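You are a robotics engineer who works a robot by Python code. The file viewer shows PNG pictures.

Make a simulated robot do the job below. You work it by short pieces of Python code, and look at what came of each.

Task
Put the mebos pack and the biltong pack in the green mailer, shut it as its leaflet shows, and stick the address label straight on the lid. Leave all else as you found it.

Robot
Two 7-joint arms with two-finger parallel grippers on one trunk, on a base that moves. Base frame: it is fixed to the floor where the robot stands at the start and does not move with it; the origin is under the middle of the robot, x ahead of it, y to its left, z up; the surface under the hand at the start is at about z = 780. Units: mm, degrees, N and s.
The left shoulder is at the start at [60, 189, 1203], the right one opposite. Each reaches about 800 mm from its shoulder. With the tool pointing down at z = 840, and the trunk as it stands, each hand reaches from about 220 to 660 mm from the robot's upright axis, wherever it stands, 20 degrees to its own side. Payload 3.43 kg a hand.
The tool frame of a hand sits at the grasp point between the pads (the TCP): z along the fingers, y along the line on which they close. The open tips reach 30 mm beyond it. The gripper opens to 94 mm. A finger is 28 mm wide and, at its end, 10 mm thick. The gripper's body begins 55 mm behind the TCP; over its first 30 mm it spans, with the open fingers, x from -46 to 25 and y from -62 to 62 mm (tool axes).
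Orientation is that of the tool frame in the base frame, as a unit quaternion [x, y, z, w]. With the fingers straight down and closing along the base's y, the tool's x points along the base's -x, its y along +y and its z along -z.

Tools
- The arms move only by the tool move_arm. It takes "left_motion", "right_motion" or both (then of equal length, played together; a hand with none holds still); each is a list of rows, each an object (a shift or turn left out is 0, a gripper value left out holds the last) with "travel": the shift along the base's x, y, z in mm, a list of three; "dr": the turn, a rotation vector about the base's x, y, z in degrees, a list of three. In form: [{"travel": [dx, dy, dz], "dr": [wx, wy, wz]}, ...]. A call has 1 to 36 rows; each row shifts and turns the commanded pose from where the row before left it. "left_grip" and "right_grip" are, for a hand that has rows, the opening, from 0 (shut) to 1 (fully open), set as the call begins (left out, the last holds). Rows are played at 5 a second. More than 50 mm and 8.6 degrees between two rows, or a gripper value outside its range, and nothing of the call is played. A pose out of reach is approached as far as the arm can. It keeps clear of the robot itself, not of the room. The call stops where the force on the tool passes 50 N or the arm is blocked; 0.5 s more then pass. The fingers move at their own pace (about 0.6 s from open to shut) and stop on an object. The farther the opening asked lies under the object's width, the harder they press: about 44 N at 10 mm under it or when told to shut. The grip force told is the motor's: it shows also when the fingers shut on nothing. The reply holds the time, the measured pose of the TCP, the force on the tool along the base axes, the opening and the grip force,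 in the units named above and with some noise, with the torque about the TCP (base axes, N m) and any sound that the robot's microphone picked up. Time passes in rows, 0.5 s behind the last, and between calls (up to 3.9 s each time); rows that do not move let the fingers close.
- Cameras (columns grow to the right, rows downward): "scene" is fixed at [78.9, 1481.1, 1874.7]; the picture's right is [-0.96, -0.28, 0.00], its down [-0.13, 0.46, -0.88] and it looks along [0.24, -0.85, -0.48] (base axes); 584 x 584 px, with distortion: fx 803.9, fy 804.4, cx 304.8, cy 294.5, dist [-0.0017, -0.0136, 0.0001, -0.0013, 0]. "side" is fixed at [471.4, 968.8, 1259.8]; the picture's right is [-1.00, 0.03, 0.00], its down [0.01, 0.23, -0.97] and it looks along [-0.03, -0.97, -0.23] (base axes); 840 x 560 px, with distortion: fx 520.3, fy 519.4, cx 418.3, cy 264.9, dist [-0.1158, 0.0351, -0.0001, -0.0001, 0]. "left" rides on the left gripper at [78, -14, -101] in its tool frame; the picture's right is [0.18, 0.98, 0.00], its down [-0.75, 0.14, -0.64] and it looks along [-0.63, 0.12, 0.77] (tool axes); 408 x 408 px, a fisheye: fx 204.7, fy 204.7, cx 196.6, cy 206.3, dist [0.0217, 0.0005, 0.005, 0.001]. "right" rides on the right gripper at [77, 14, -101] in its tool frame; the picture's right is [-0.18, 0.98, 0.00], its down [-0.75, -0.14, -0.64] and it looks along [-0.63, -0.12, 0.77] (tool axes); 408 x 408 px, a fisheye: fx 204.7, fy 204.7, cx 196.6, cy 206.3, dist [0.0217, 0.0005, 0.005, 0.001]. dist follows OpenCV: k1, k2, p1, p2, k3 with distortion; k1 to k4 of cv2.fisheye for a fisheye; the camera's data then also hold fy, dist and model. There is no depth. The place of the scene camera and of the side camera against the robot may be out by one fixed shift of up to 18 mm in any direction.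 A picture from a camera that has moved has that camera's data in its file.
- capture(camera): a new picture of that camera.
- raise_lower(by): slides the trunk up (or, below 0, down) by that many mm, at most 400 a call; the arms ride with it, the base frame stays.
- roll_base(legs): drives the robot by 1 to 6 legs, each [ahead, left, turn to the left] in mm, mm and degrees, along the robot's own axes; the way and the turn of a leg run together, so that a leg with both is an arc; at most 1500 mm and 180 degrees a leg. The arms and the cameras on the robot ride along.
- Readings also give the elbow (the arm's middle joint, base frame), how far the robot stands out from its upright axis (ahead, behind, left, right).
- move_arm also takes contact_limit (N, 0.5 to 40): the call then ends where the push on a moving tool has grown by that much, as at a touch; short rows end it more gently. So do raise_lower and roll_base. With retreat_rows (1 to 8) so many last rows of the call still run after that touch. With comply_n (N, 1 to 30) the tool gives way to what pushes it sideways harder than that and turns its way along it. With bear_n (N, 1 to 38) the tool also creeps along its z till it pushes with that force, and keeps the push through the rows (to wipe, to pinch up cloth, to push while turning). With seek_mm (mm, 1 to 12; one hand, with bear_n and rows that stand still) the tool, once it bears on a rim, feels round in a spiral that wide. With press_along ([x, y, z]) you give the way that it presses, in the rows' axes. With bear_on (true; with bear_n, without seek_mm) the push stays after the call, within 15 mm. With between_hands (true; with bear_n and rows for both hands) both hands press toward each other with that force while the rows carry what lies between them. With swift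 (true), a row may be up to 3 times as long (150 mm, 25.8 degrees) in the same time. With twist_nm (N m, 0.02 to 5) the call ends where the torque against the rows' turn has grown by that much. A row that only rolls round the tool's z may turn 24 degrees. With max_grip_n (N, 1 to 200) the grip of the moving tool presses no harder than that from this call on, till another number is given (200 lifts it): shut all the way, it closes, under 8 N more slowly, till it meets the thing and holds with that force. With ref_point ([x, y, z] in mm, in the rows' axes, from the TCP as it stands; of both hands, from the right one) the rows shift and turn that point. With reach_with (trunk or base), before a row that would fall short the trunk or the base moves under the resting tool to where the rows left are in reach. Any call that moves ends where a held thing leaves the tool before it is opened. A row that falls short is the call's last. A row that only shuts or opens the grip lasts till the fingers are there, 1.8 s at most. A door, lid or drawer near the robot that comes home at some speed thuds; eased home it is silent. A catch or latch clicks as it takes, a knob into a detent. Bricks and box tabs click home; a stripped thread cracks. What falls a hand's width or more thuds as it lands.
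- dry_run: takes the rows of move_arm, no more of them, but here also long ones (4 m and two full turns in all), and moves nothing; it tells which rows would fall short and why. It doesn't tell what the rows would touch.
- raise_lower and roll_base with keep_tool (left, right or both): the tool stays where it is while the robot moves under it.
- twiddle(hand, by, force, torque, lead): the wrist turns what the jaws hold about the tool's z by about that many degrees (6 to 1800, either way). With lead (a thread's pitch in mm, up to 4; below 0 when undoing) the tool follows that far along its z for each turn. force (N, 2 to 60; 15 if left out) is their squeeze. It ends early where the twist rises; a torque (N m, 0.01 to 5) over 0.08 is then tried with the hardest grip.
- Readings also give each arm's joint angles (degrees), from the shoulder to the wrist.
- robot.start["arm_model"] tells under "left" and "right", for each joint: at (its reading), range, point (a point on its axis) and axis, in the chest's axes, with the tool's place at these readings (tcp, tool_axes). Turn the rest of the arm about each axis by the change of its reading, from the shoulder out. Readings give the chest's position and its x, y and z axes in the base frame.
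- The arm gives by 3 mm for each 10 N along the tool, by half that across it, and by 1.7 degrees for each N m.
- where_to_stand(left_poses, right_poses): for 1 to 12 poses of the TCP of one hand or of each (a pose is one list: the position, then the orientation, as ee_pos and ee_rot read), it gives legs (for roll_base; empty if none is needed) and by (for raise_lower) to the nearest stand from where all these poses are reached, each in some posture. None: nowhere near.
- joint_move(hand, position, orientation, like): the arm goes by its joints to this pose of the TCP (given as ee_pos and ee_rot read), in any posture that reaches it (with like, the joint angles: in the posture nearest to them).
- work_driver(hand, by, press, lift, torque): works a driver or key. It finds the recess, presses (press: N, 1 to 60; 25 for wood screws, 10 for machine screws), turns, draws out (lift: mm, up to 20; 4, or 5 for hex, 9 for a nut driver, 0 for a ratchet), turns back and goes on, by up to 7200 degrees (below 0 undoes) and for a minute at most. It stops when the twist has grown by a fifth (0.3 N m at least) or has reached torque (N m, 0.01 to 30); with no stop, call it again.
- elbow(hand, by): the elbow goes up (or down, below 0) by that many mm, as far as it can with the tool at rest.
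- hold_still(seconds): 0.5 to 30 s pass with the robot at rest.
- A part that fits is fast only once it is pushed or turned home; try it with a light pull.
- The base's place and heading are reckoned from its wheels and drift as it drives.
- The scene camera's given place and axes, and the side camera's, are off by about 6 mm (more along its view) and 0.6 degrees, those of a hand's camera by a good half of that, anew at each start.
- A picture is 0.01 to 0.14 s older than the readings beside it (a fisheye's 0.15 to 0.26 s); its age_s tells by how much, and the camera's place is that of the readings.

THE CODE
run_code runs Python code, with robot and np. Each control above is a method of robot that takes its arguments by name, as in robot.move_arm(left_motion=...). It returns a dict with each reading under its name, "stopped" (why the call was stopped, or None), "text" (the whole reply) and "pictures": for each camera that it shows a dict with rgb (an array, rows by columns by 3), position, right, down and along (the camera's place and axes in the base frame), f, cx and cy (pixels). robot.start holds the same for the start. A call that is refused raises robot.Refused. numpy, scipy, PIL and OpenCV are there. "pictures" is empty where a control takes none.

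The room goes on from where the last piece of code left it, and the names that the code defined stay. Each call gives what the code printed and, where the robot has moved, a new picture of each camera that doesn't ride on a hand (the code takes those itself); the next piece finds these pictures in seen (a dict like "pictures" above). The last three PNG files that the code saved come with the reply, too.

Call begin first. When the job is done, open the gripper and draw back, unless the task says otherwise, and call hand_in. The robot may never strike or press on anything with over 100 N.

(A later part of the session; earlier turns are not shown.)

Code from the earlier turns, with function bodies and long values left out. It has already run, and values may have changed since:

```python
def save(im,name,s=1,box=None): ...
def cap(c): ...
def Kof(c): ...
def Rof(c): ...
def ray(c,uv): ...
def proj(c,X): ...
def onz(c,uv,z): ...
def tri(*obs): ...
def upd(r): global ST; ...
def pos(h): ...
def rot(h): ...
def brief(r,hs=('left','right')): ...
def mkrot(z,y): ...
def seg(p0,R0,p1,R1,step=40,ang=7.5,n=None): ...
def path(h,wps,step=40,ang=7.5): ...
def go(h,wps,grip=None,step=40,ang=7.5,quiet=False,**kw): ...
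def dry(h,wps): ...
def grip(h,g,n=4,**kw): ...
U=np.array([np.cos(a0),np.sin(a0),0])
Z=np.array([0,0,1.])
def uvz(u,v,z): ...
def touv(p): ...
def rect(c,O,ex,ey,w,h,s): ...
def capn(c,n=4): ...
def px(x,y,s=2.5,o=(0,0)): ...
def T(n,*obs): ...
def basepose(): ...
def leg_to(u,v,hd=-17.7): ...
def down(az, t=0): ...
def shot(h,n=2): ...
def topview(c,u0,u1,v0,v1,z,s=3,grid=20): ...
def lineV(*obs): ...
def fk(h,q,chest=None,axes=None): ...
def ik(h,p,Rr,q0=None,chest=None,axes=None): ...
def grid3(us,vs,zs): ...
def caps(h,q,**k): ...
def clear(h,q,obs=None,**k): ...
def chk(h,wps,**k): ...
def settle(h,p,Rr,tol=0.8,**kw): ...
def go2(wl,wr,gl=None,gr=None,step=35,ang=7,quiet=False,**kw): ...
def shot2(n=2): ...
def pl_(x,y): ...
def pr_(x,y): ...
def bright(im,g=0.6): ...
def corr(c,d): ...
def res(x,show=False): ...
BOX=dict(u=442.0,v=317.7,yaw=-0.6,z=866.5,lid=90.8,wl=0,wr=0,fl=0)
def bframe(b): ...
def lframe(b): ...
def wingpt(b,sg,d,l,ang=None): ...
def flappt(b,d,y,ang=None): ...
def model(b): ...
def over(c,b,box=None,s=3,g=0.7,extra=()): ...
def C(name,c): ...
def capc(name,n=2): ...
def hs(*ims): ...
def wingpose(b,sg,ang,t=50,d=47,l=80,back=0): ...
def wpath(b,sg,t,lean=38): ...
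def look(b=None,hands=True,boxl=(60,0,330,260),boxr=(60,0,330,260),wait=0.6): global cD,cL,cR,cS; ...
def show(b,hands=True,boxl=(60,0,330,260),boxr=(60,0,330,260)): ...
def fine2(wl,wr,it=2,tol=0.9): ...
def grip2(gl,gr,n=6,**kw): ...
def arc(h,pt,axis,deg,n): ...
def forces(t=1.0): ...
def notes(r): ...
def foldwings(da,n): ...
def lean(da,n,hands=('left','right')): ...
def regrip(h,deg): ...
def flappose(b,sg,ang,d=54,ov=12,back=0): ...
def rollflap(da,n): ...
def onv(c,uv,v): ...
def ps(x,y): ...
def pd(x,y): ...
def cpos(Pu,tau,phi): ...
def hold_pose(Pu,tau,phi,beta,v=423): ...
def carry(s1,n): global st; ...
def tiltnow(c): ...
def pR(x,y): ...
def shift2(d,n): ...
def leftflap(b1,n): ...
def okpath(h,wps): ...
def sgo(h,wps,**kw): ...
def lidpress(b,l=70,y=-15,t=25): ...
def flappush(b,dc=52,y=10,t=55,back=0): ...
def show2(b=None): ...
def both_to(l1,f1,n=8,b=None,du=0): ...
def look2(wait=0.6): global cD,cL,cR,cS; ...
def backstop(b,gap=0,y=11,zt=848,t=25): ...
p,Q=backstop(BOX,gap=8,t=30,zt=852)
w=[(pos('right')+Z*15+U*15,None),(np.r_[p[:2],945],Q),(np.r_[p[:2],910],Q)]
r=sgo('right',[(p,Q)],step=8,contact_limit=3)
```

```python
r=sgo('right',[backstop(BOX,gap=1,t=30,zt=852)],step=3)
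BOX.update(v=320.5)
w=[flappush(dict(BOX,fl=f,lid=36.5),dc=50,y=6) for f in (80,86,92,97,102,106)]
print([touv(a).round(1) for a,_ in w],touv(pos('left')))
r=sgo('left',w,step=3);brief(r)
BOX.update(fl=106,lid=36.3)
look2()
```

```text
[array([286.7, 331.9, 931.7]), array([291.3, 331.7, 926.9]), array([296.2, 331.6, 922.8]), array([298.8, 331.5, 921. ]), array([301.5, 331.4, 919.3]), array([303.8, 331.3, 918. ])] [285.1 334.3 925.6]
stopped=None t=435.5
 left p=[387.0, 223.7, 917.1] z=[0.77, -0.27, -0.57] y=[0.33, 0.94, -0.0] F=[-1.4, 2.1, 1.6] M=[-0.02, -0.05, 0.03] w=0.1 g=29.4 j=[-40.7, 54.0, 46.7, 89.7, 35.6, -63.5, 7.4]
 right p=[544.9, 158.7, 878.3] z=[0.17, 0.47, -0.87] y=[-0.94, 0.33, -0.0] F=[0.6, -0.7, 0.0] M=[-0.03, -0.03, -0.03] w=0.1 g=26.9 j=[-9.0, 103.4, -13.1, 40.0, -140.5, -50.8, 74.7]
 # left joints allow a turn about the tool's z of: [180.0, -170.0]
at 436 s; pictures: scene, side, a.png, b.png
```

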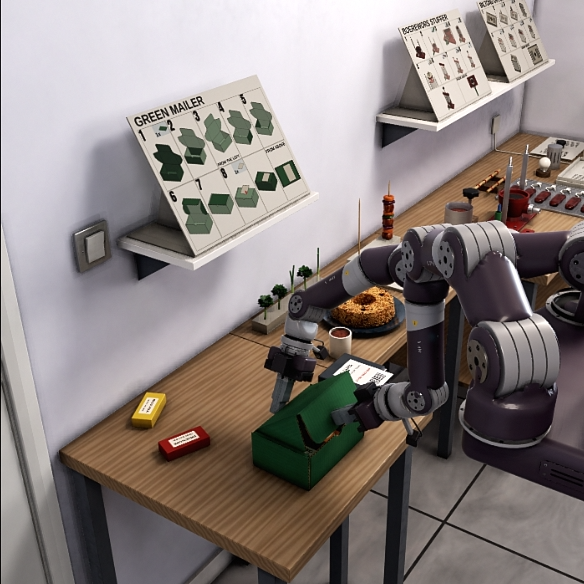

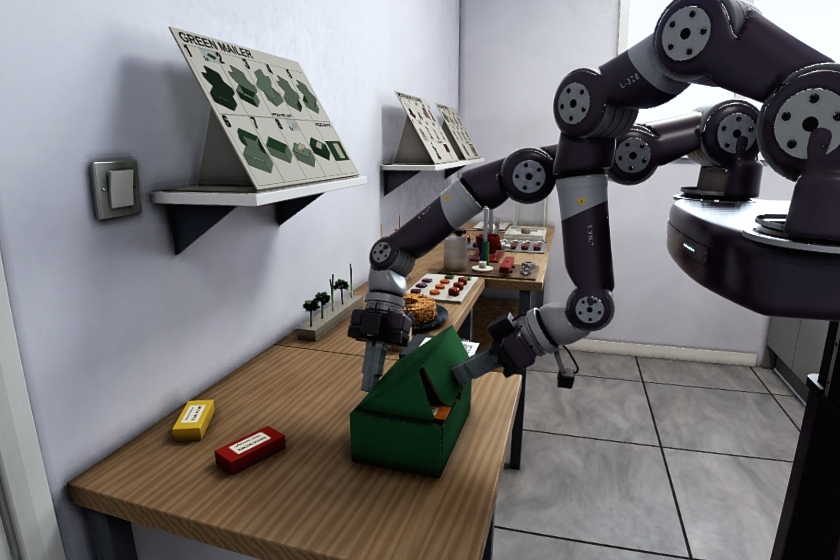

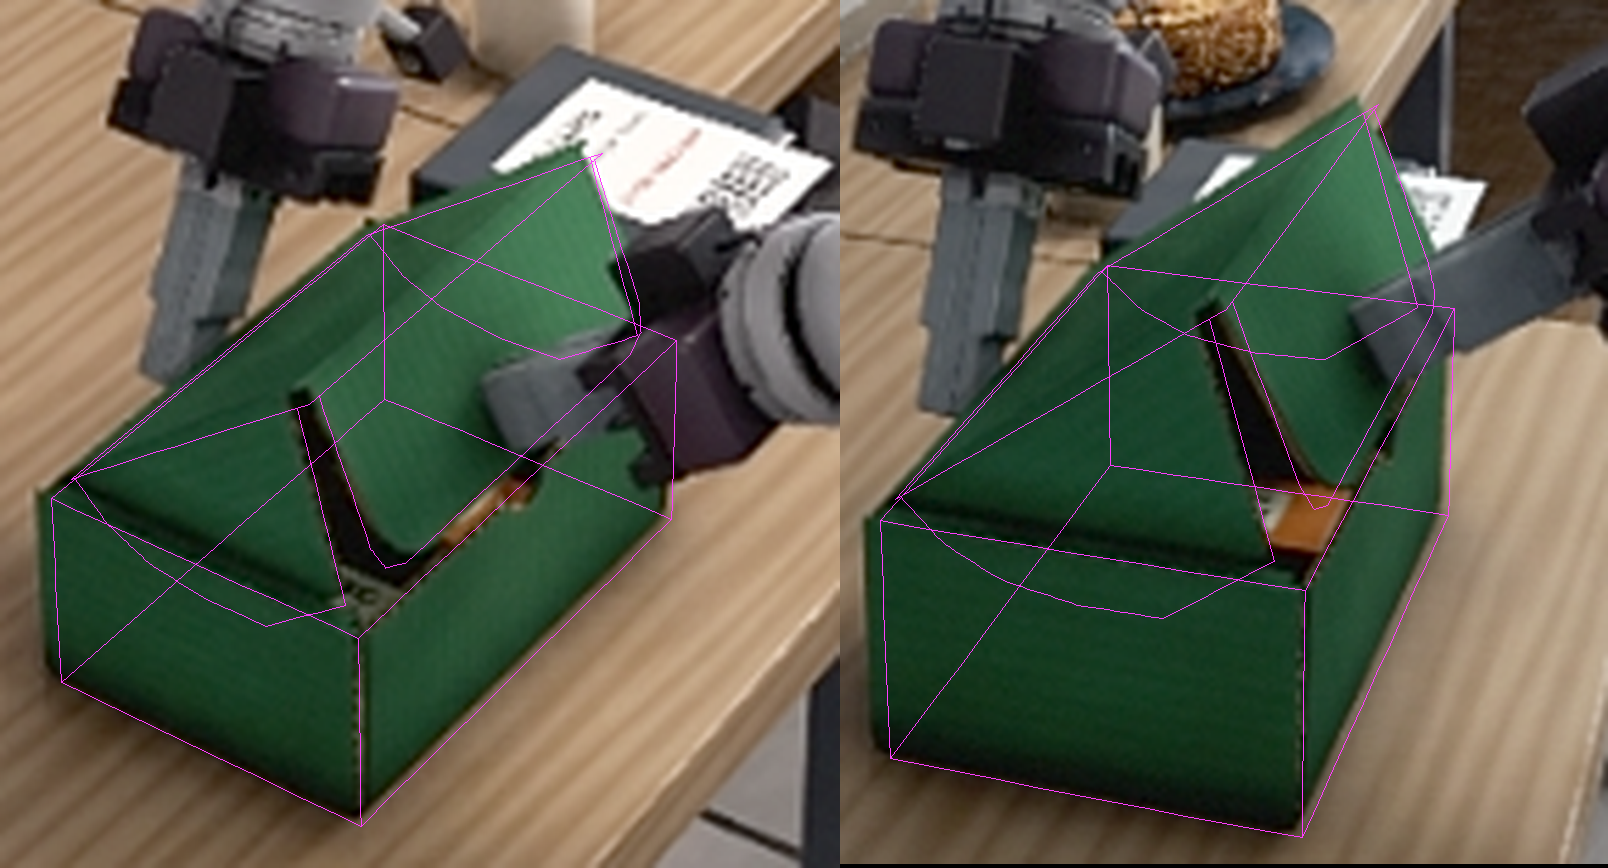

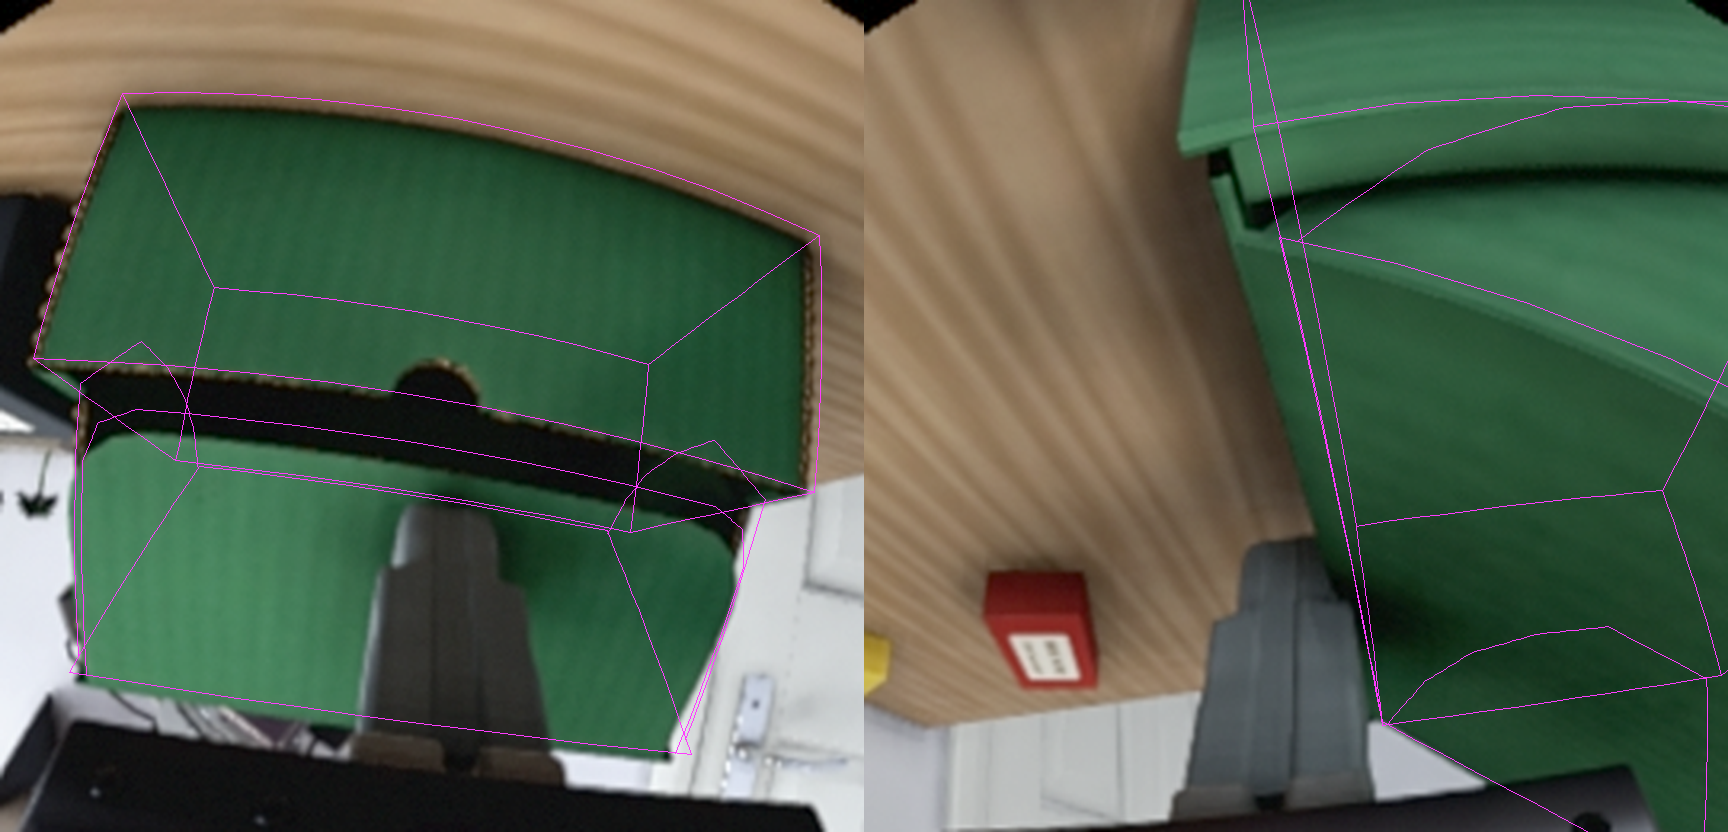

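```python
BOX.update(u=460.5,yaw=-0.8,lid=38,fl=101)
show2()
import shutil;shutil.copy('a.png','c.png')
def left_to(l1,f1,n=6,step=3):
    b=BOX;Q=rot('left')
    def cp(bb,dc): # contact by the upper corner of the fingertip, which stays at one place on the flap
        O,el,ev,en=lframe(bb);a=np.radians(bb['fl']);nin=-el*np.sin(a)+en*np.cos(a)
        return flappt(bb,dc,6)-nin*1.5
    x,_,z=Q.as_matrix().T;c=pos('left')+30*z-12*x
    O,el,ev,en=lframe(b);a=np.radians(b['fl']);fd=el*np.cos(a)+en*np.sin(a);nin=-el*np.sin(a)+en*np.cos(a)
    dc=(c-flappt(b,0,6))@fd;print('contact d',round(dc,1),'normal off',round((c-flappt(b,0,6))@nin,1))
    w=[(pos('left')+cp(dict(b,lid=b['lid']+s*(l1-b['lid']),fl=b['fl']+s*(f1-b['fl'])),dc)-cp(b,dc),None) for s in np.linspace(0,1,n+1)[1:]]
    r=sgo('left',w,step=step);BOX.update(lid=l1,fl=f1);brief(r);return r
r=left_to(36,111)
look2()
```

```text
contact d 45.3 normal off -3.0
stopped=None t=437.5
 left p=[391.7, 220.1, 910.8] z=[0.77, -0.27, -0.57] y=[0.33, 0.94, -0.0] F=[-2.9, 0.2, 2.4] M=[-0.01, -0.05, -0.02] w=0.1 g=29.4 j=[-39.9, 55.7, 46.1, 87.8, 34.8, -63.0, 6.8]
 right p=[544.9, 158.7, 878.3] z=[0.17, 0.47, -0.86] y=[-0.94, 0.33, -0.0] F=[1.4, -0.5, 1.2] M=[-0.01, -0.04, 0.0] w=0.1 g=27.3 j=[-9.0, 103.5, -13.1, 40.0, -140.5, -50.8, 74.7]
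 # left joints allow a turn about the tool's z of: [180.0, -170.0]
at 438 s; pictures: scene, side, c.png, a.png, b.png
```

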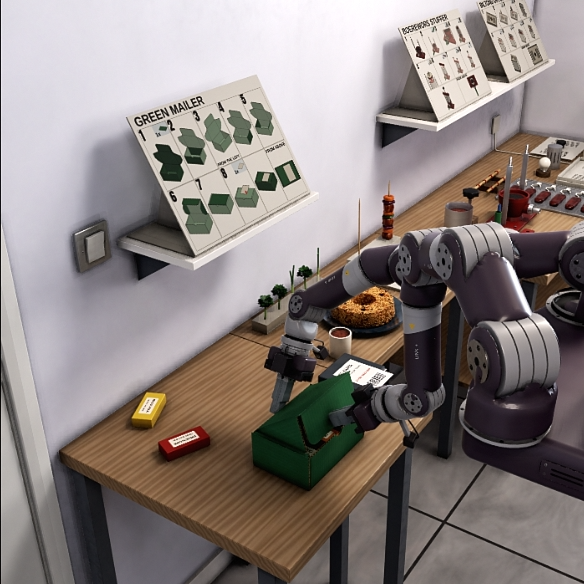

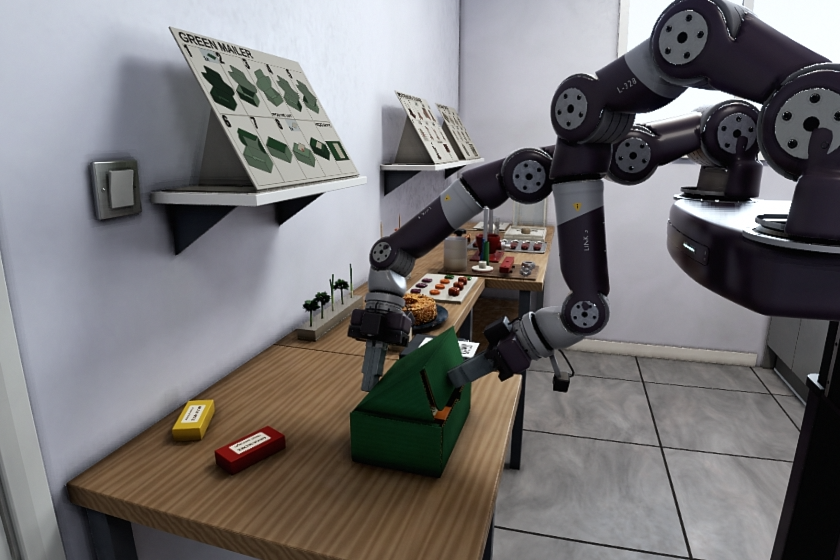

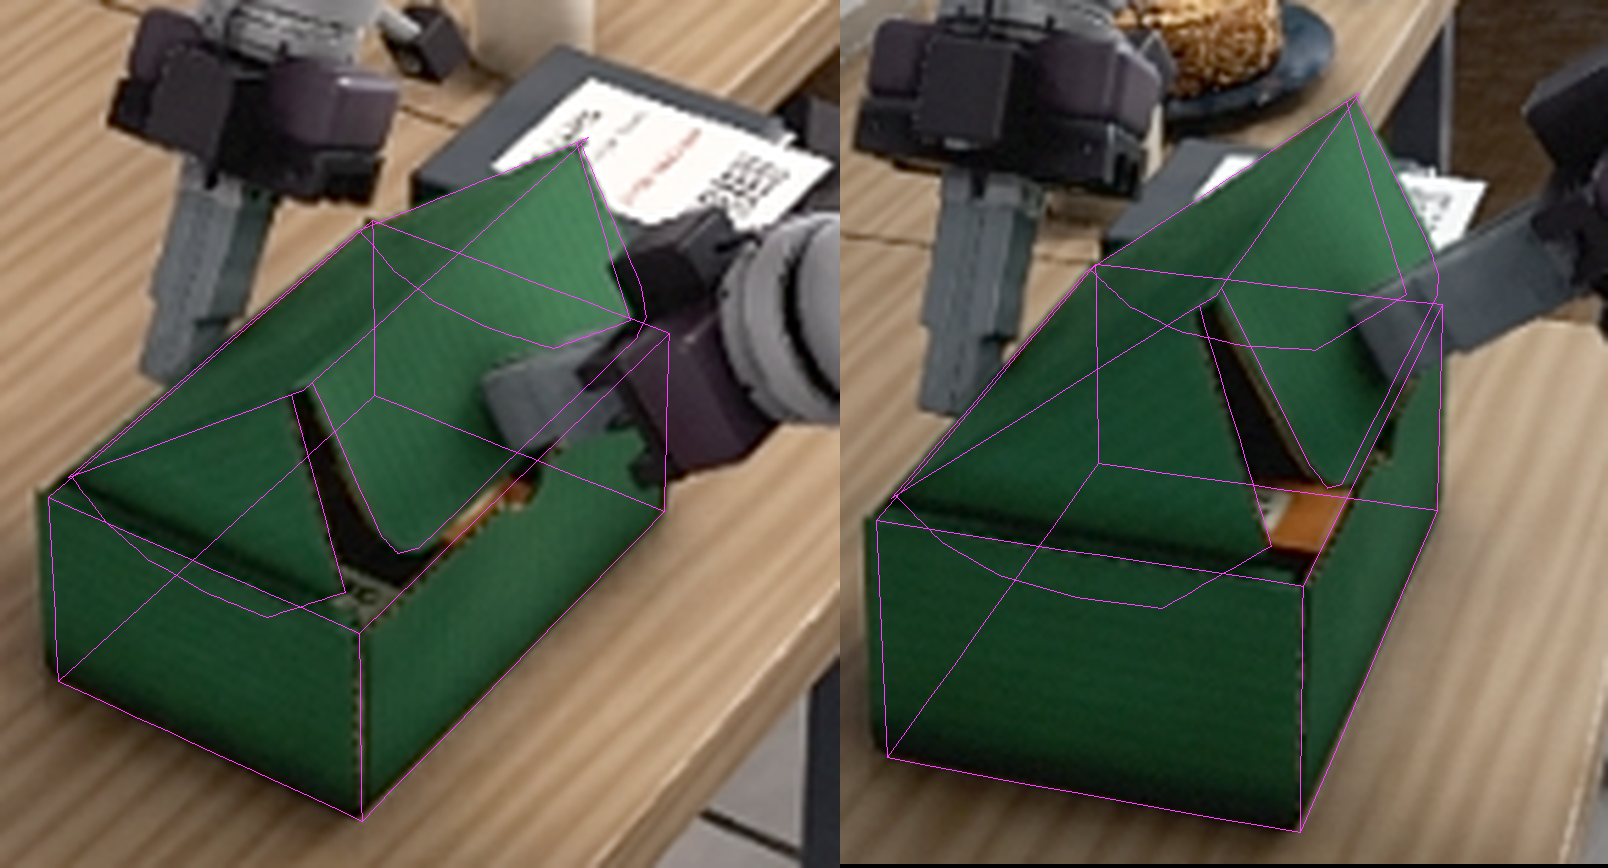

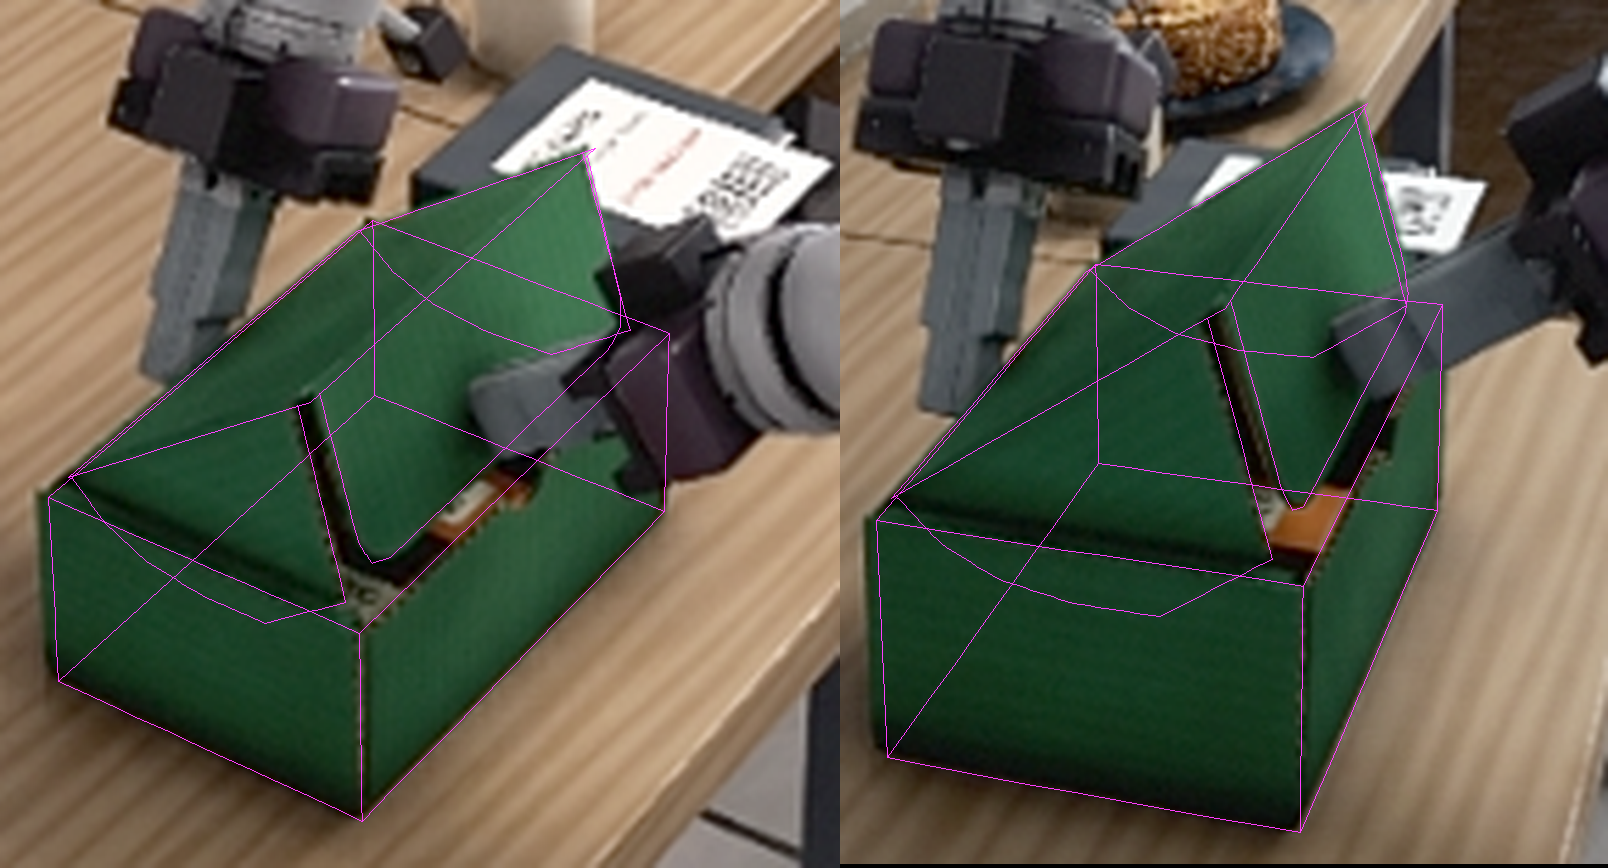

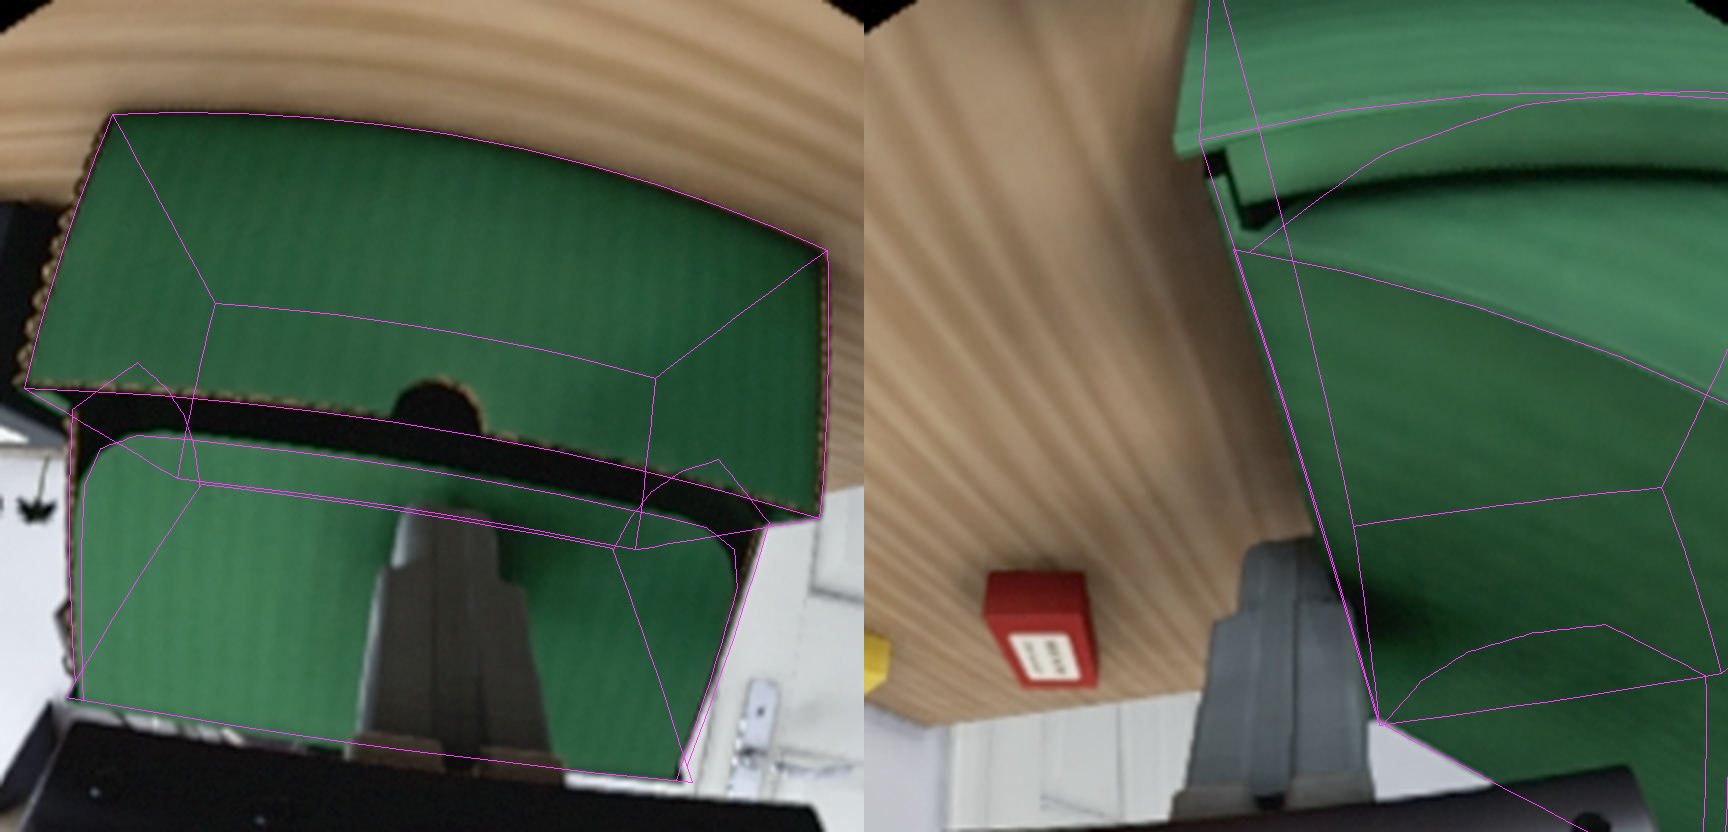

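```python
BOX.update(lid=36.3,fl=111.5)
r=left_to(28.5,111.5,n=8)
look2()
```

```text
contact d 44.5 normal off -4.1
stopped=None t=440.0
 left p=[388.7, 223.1, 893.1] z=[0.77, -0.27, -0.57] y=[0.33, 0.94, -0.0] F=[-2.6, 0.5, 2.2] M=[-0.04, -0.07, -0.02] w=0.1 g=29.6 j=[-40.3, 59.4, 46.2, 84.8, 35.1, -63.6, 7.4]
 right p=[544.9, 158.6, 878.3] z=[0.17, 0.47, -0.86] y=[-0.94, 0.33, -0.0] F=[1.9, -0.8, 0.7] M=[-0.05, -0.06, -0.03] w=0.1 g=28.1 j=[-9.0, 103.4, -13.1, 40.0, -140.5, -50.8, 74.8]
 # left joints allow a turn about the tool's z of: [180.0, -170.0]
at 441 s; pictures: scene, side, a.png, b.png
```

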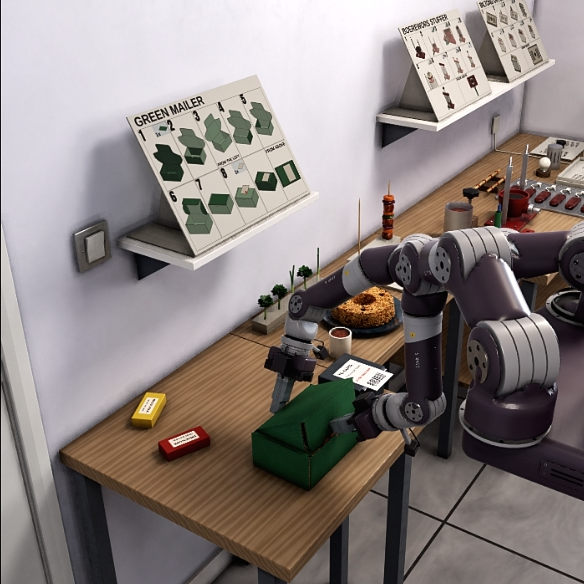

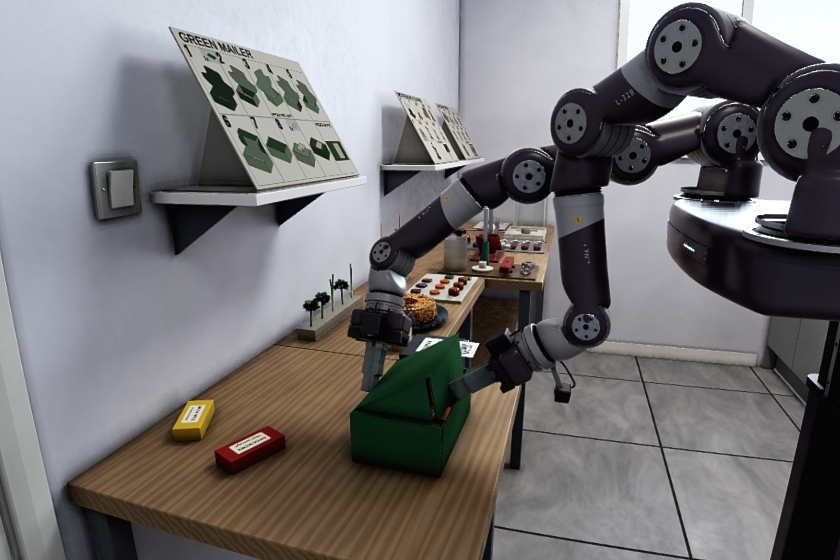

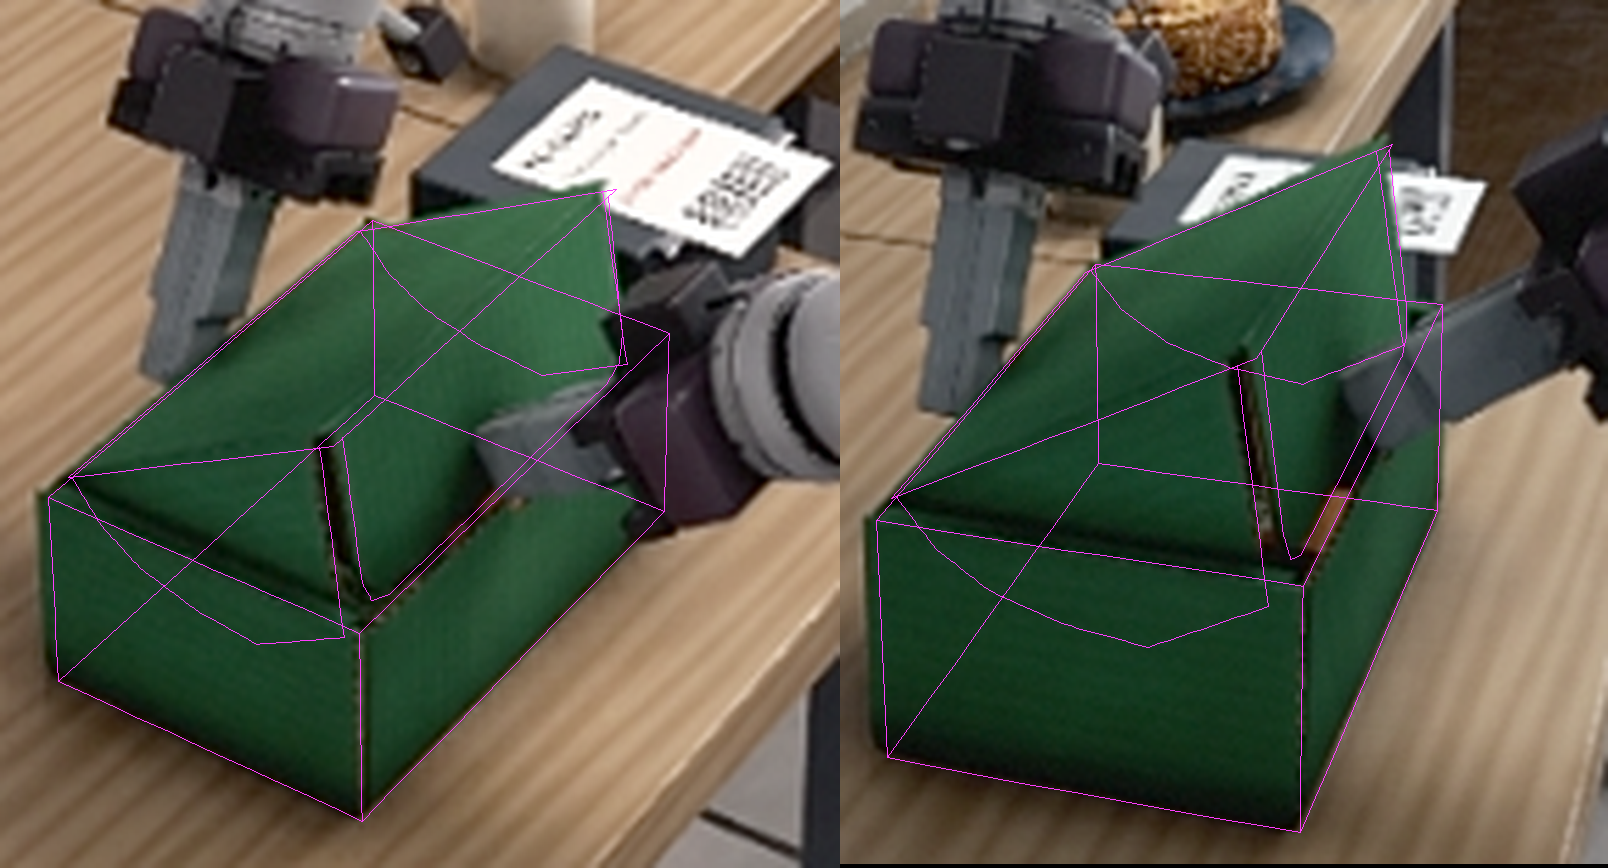

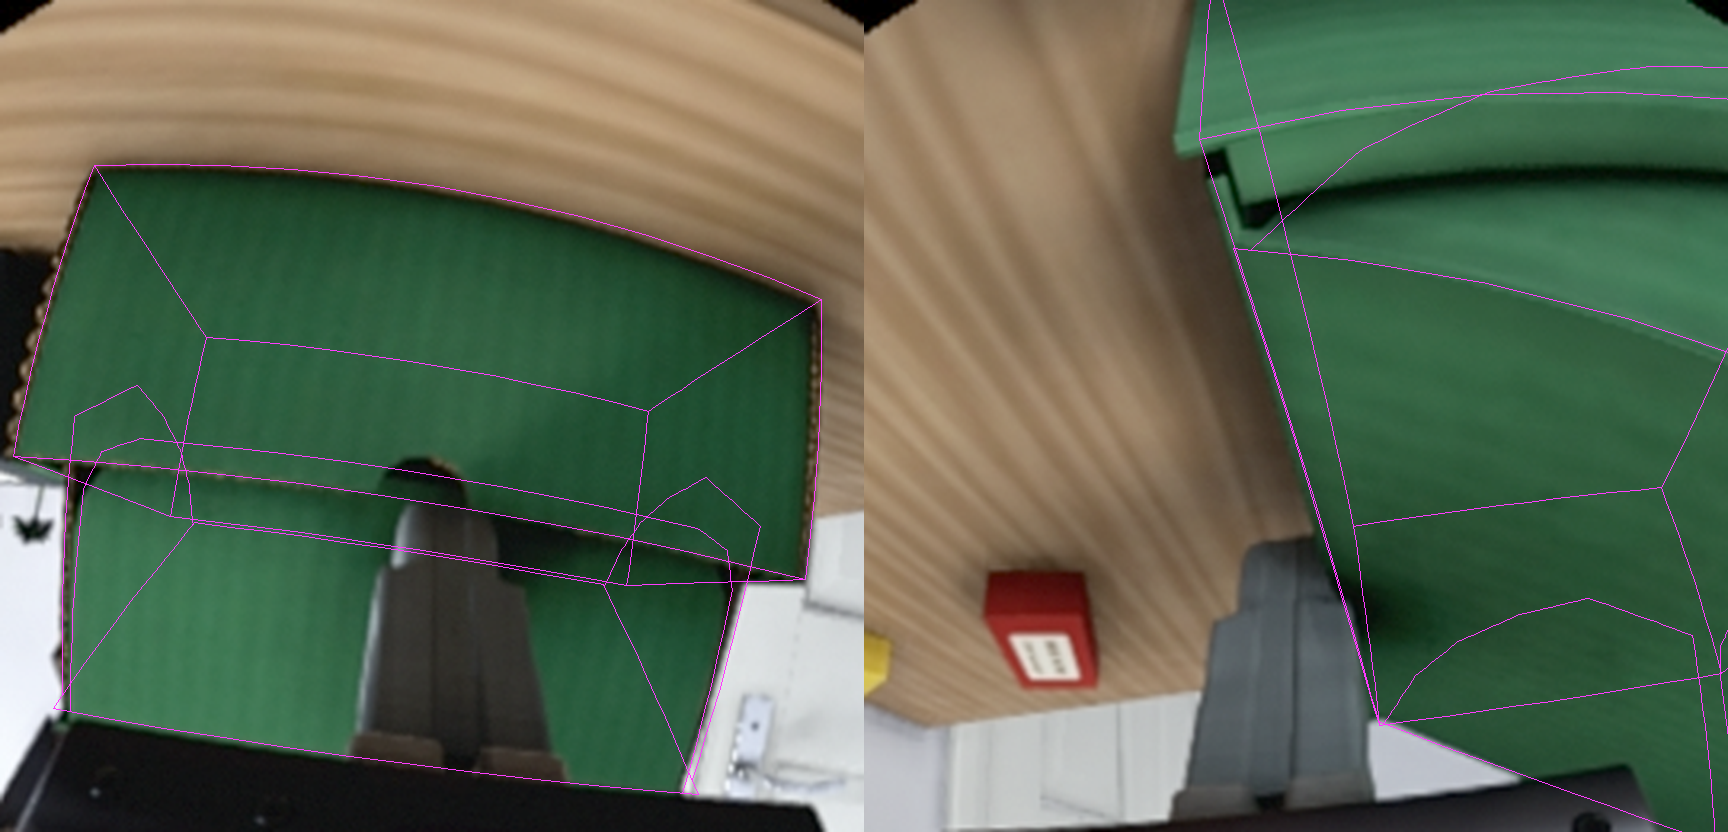

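```python
BOX.update(lid=29.3,fl=112)
r=left_to(26.5,110,n=4,step=2)
r=sgo('left',[(pos('left')-U*4-Z*0.5,None),(pos('left')-U*10,None),(pos('left')-U*30+Z*15,None)],step=3);brief(r)
BOX.update(lid=27,fl=104.5)
look2()
```

```text
contact d 47.0 normal off -4.2
stopped=None t=441.7
 left p=[387.6, 223.2, 888.7] z=[0.78, -0.27, -0.57] y=[0.33, 0.94, -0.0] F=[-3.1, 1.6, 7.2] M=[0.02, -0.15, 0.03] w=0.1 g=29.9 j=[-40.7, 60.4, 46.3, 84.1, 35.5, -63.9, 7.7]
 right p=[544.9, 158.7, 878.3] z=[0.17, 0.47, -0.86] y=[-0.94, 0.33, -0.0] F=[2.5, -1.1, 0.5] M=[-0.01, -0.07, -0.02] w=0.1 g=27.3 j=[-9.0, 103.5, -13.1, 39.9, -140.5, -50.8, 74.7]
 # left joints allow a turn about the tool's z of: [180.0, -170.0]
stopped=None t=445.0
 left p=[359.1, 231.8, 904.0] z=[0.77, -0.27, -0.57] y=[0.33, 0.94, -0.0] F=[0.7, -0.4, -0.4] M=[-0.01, -0.01, 0.03] w=0.1 g=30.1 j=[-45.2, 56.1, 49.1, 89.3, 38.3, -66.2, 11.1]
 right p=[544.9, 158.7, 877.9] z=[0.17, 0.47, -0.87] y=[-0.94, 0.33, -0.0] F=[-0.1, -0.4, -0.3] M=[0.0, 0.01, 0.0] w=0.1 g=26.7 j=[-9.0, 103.4, -13.1, 40.0, -140.5, -50.8, 74.7]
 # left joints allow a turn about the tool's z of: [180.0, -170.0]
at 446 s; pictures: scene, side, a.png, b.png
```

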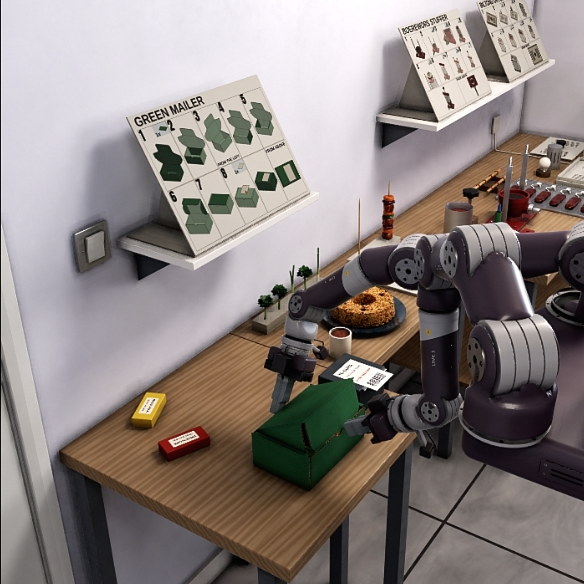

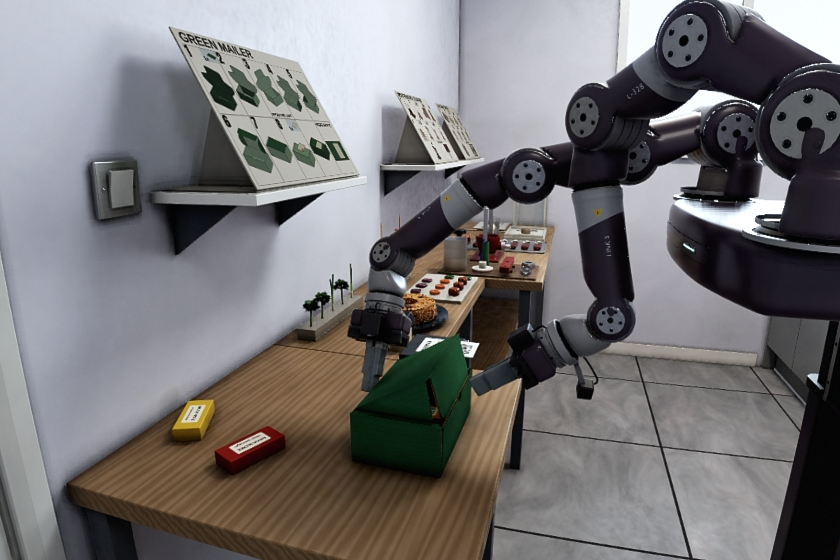

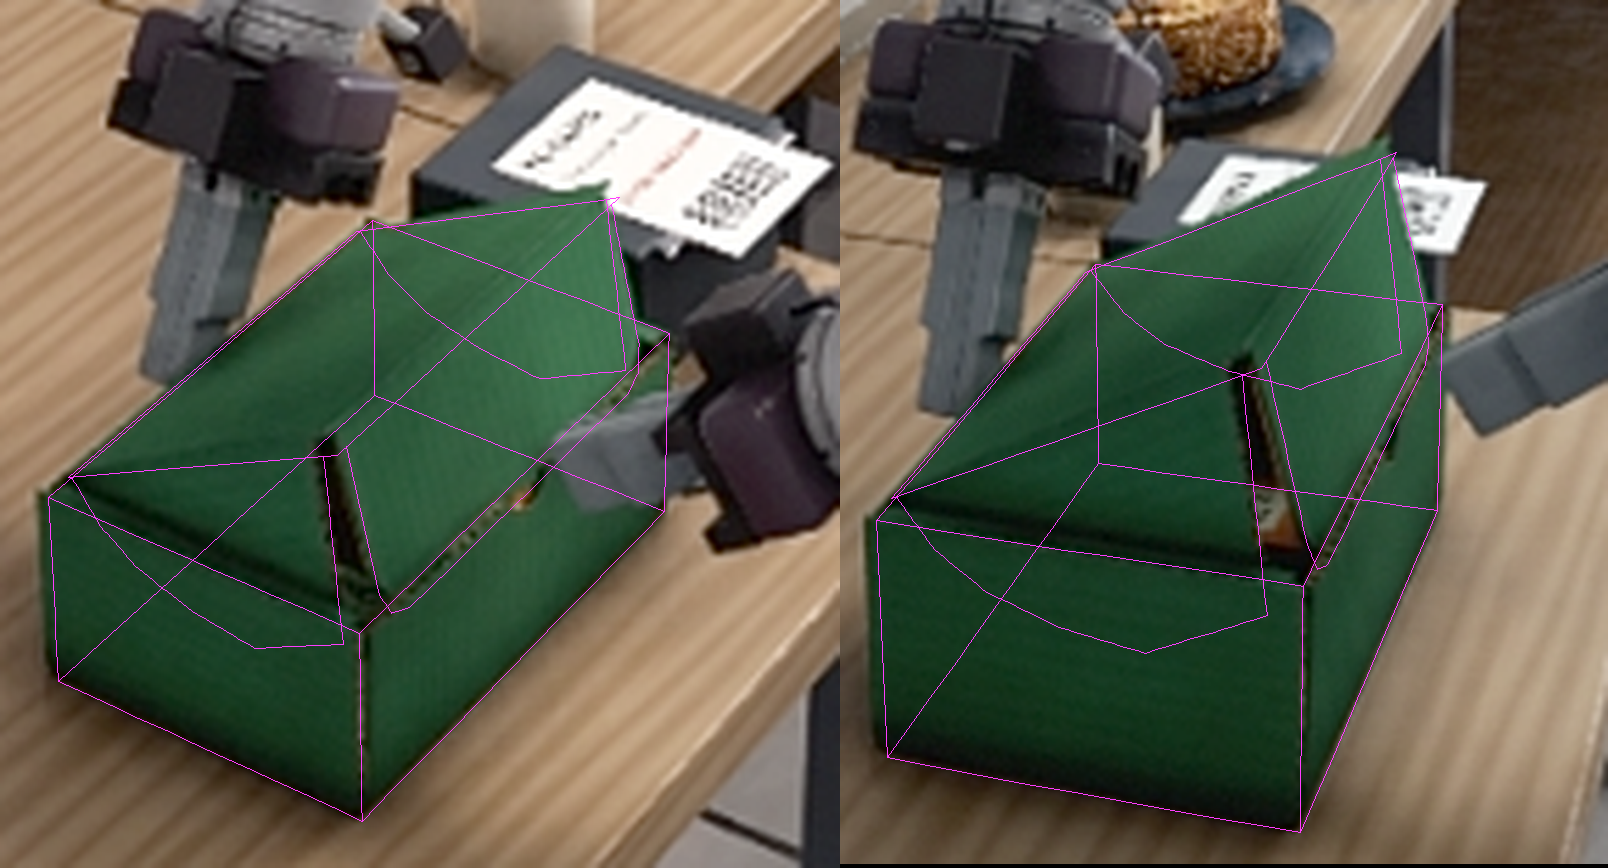

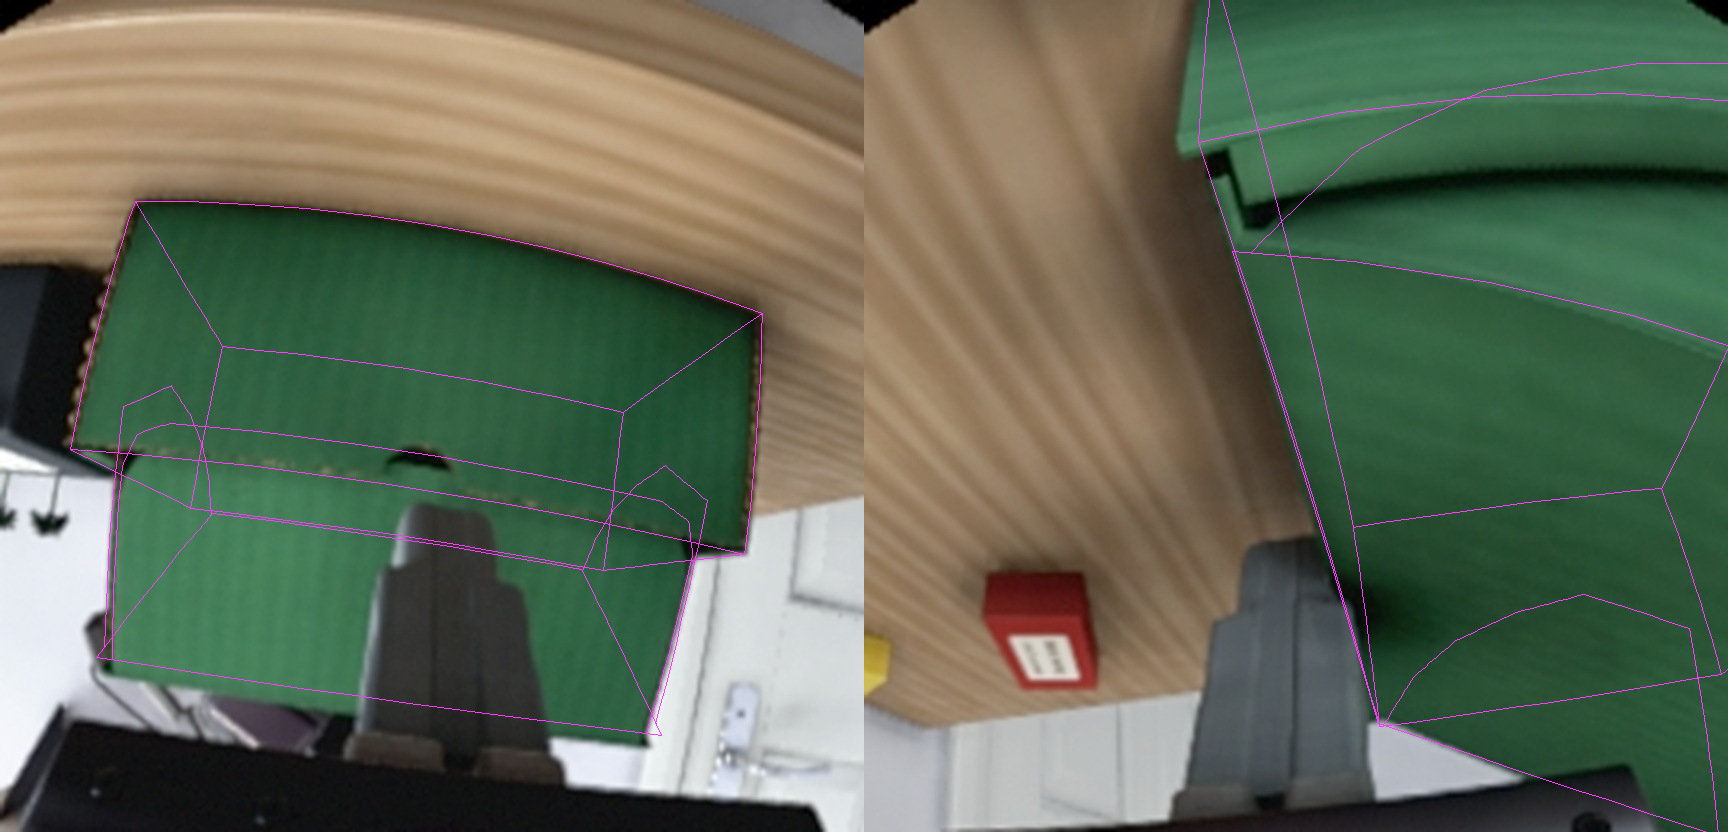

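```python
BOX.update(lid=28.7,fl=105.5)
r=sgo('left',[(pos('left')-U*25,None)],step=15)
p,Q=lidpress(BOX,l=105,y=-2)
w=[(pos('right')+U*6,None),(np.r_[(pos('right')+U*6)[:2],930],None),(uvz(440,touv(p)[1],965),Q),(p+Z*15,Q)]
r=sgo('right',w,step=25)
w=[lidpress(dict(BOX,lid=a),l=105,y=-2) for a in (28.7,24,20,16,12)]
r=sgo('right',w,step=5,contact_limit=9);brief(r,('right',))
BOX.update(lid=12,fl=99)
look2()
```

```text
stopped=None t=452.0
 right p=[448.4, 195.1, 924.5] z=[0.14, 0.4, -0.91] y=[-0.95, 0.32, -0.0] F=[0.2, -0.8, 1.6] M=[0.0, 0.02, 0.04] w=0.1 g=28.0 j=[-14.0, 70.9, 0.1, 86.8, -120.9, -28.1, 50.5]
 # right joints allow a turn about the tool's z of: [120.0, -220.0]
at 453 s; pictures: scene, side, a.png, b.png
```

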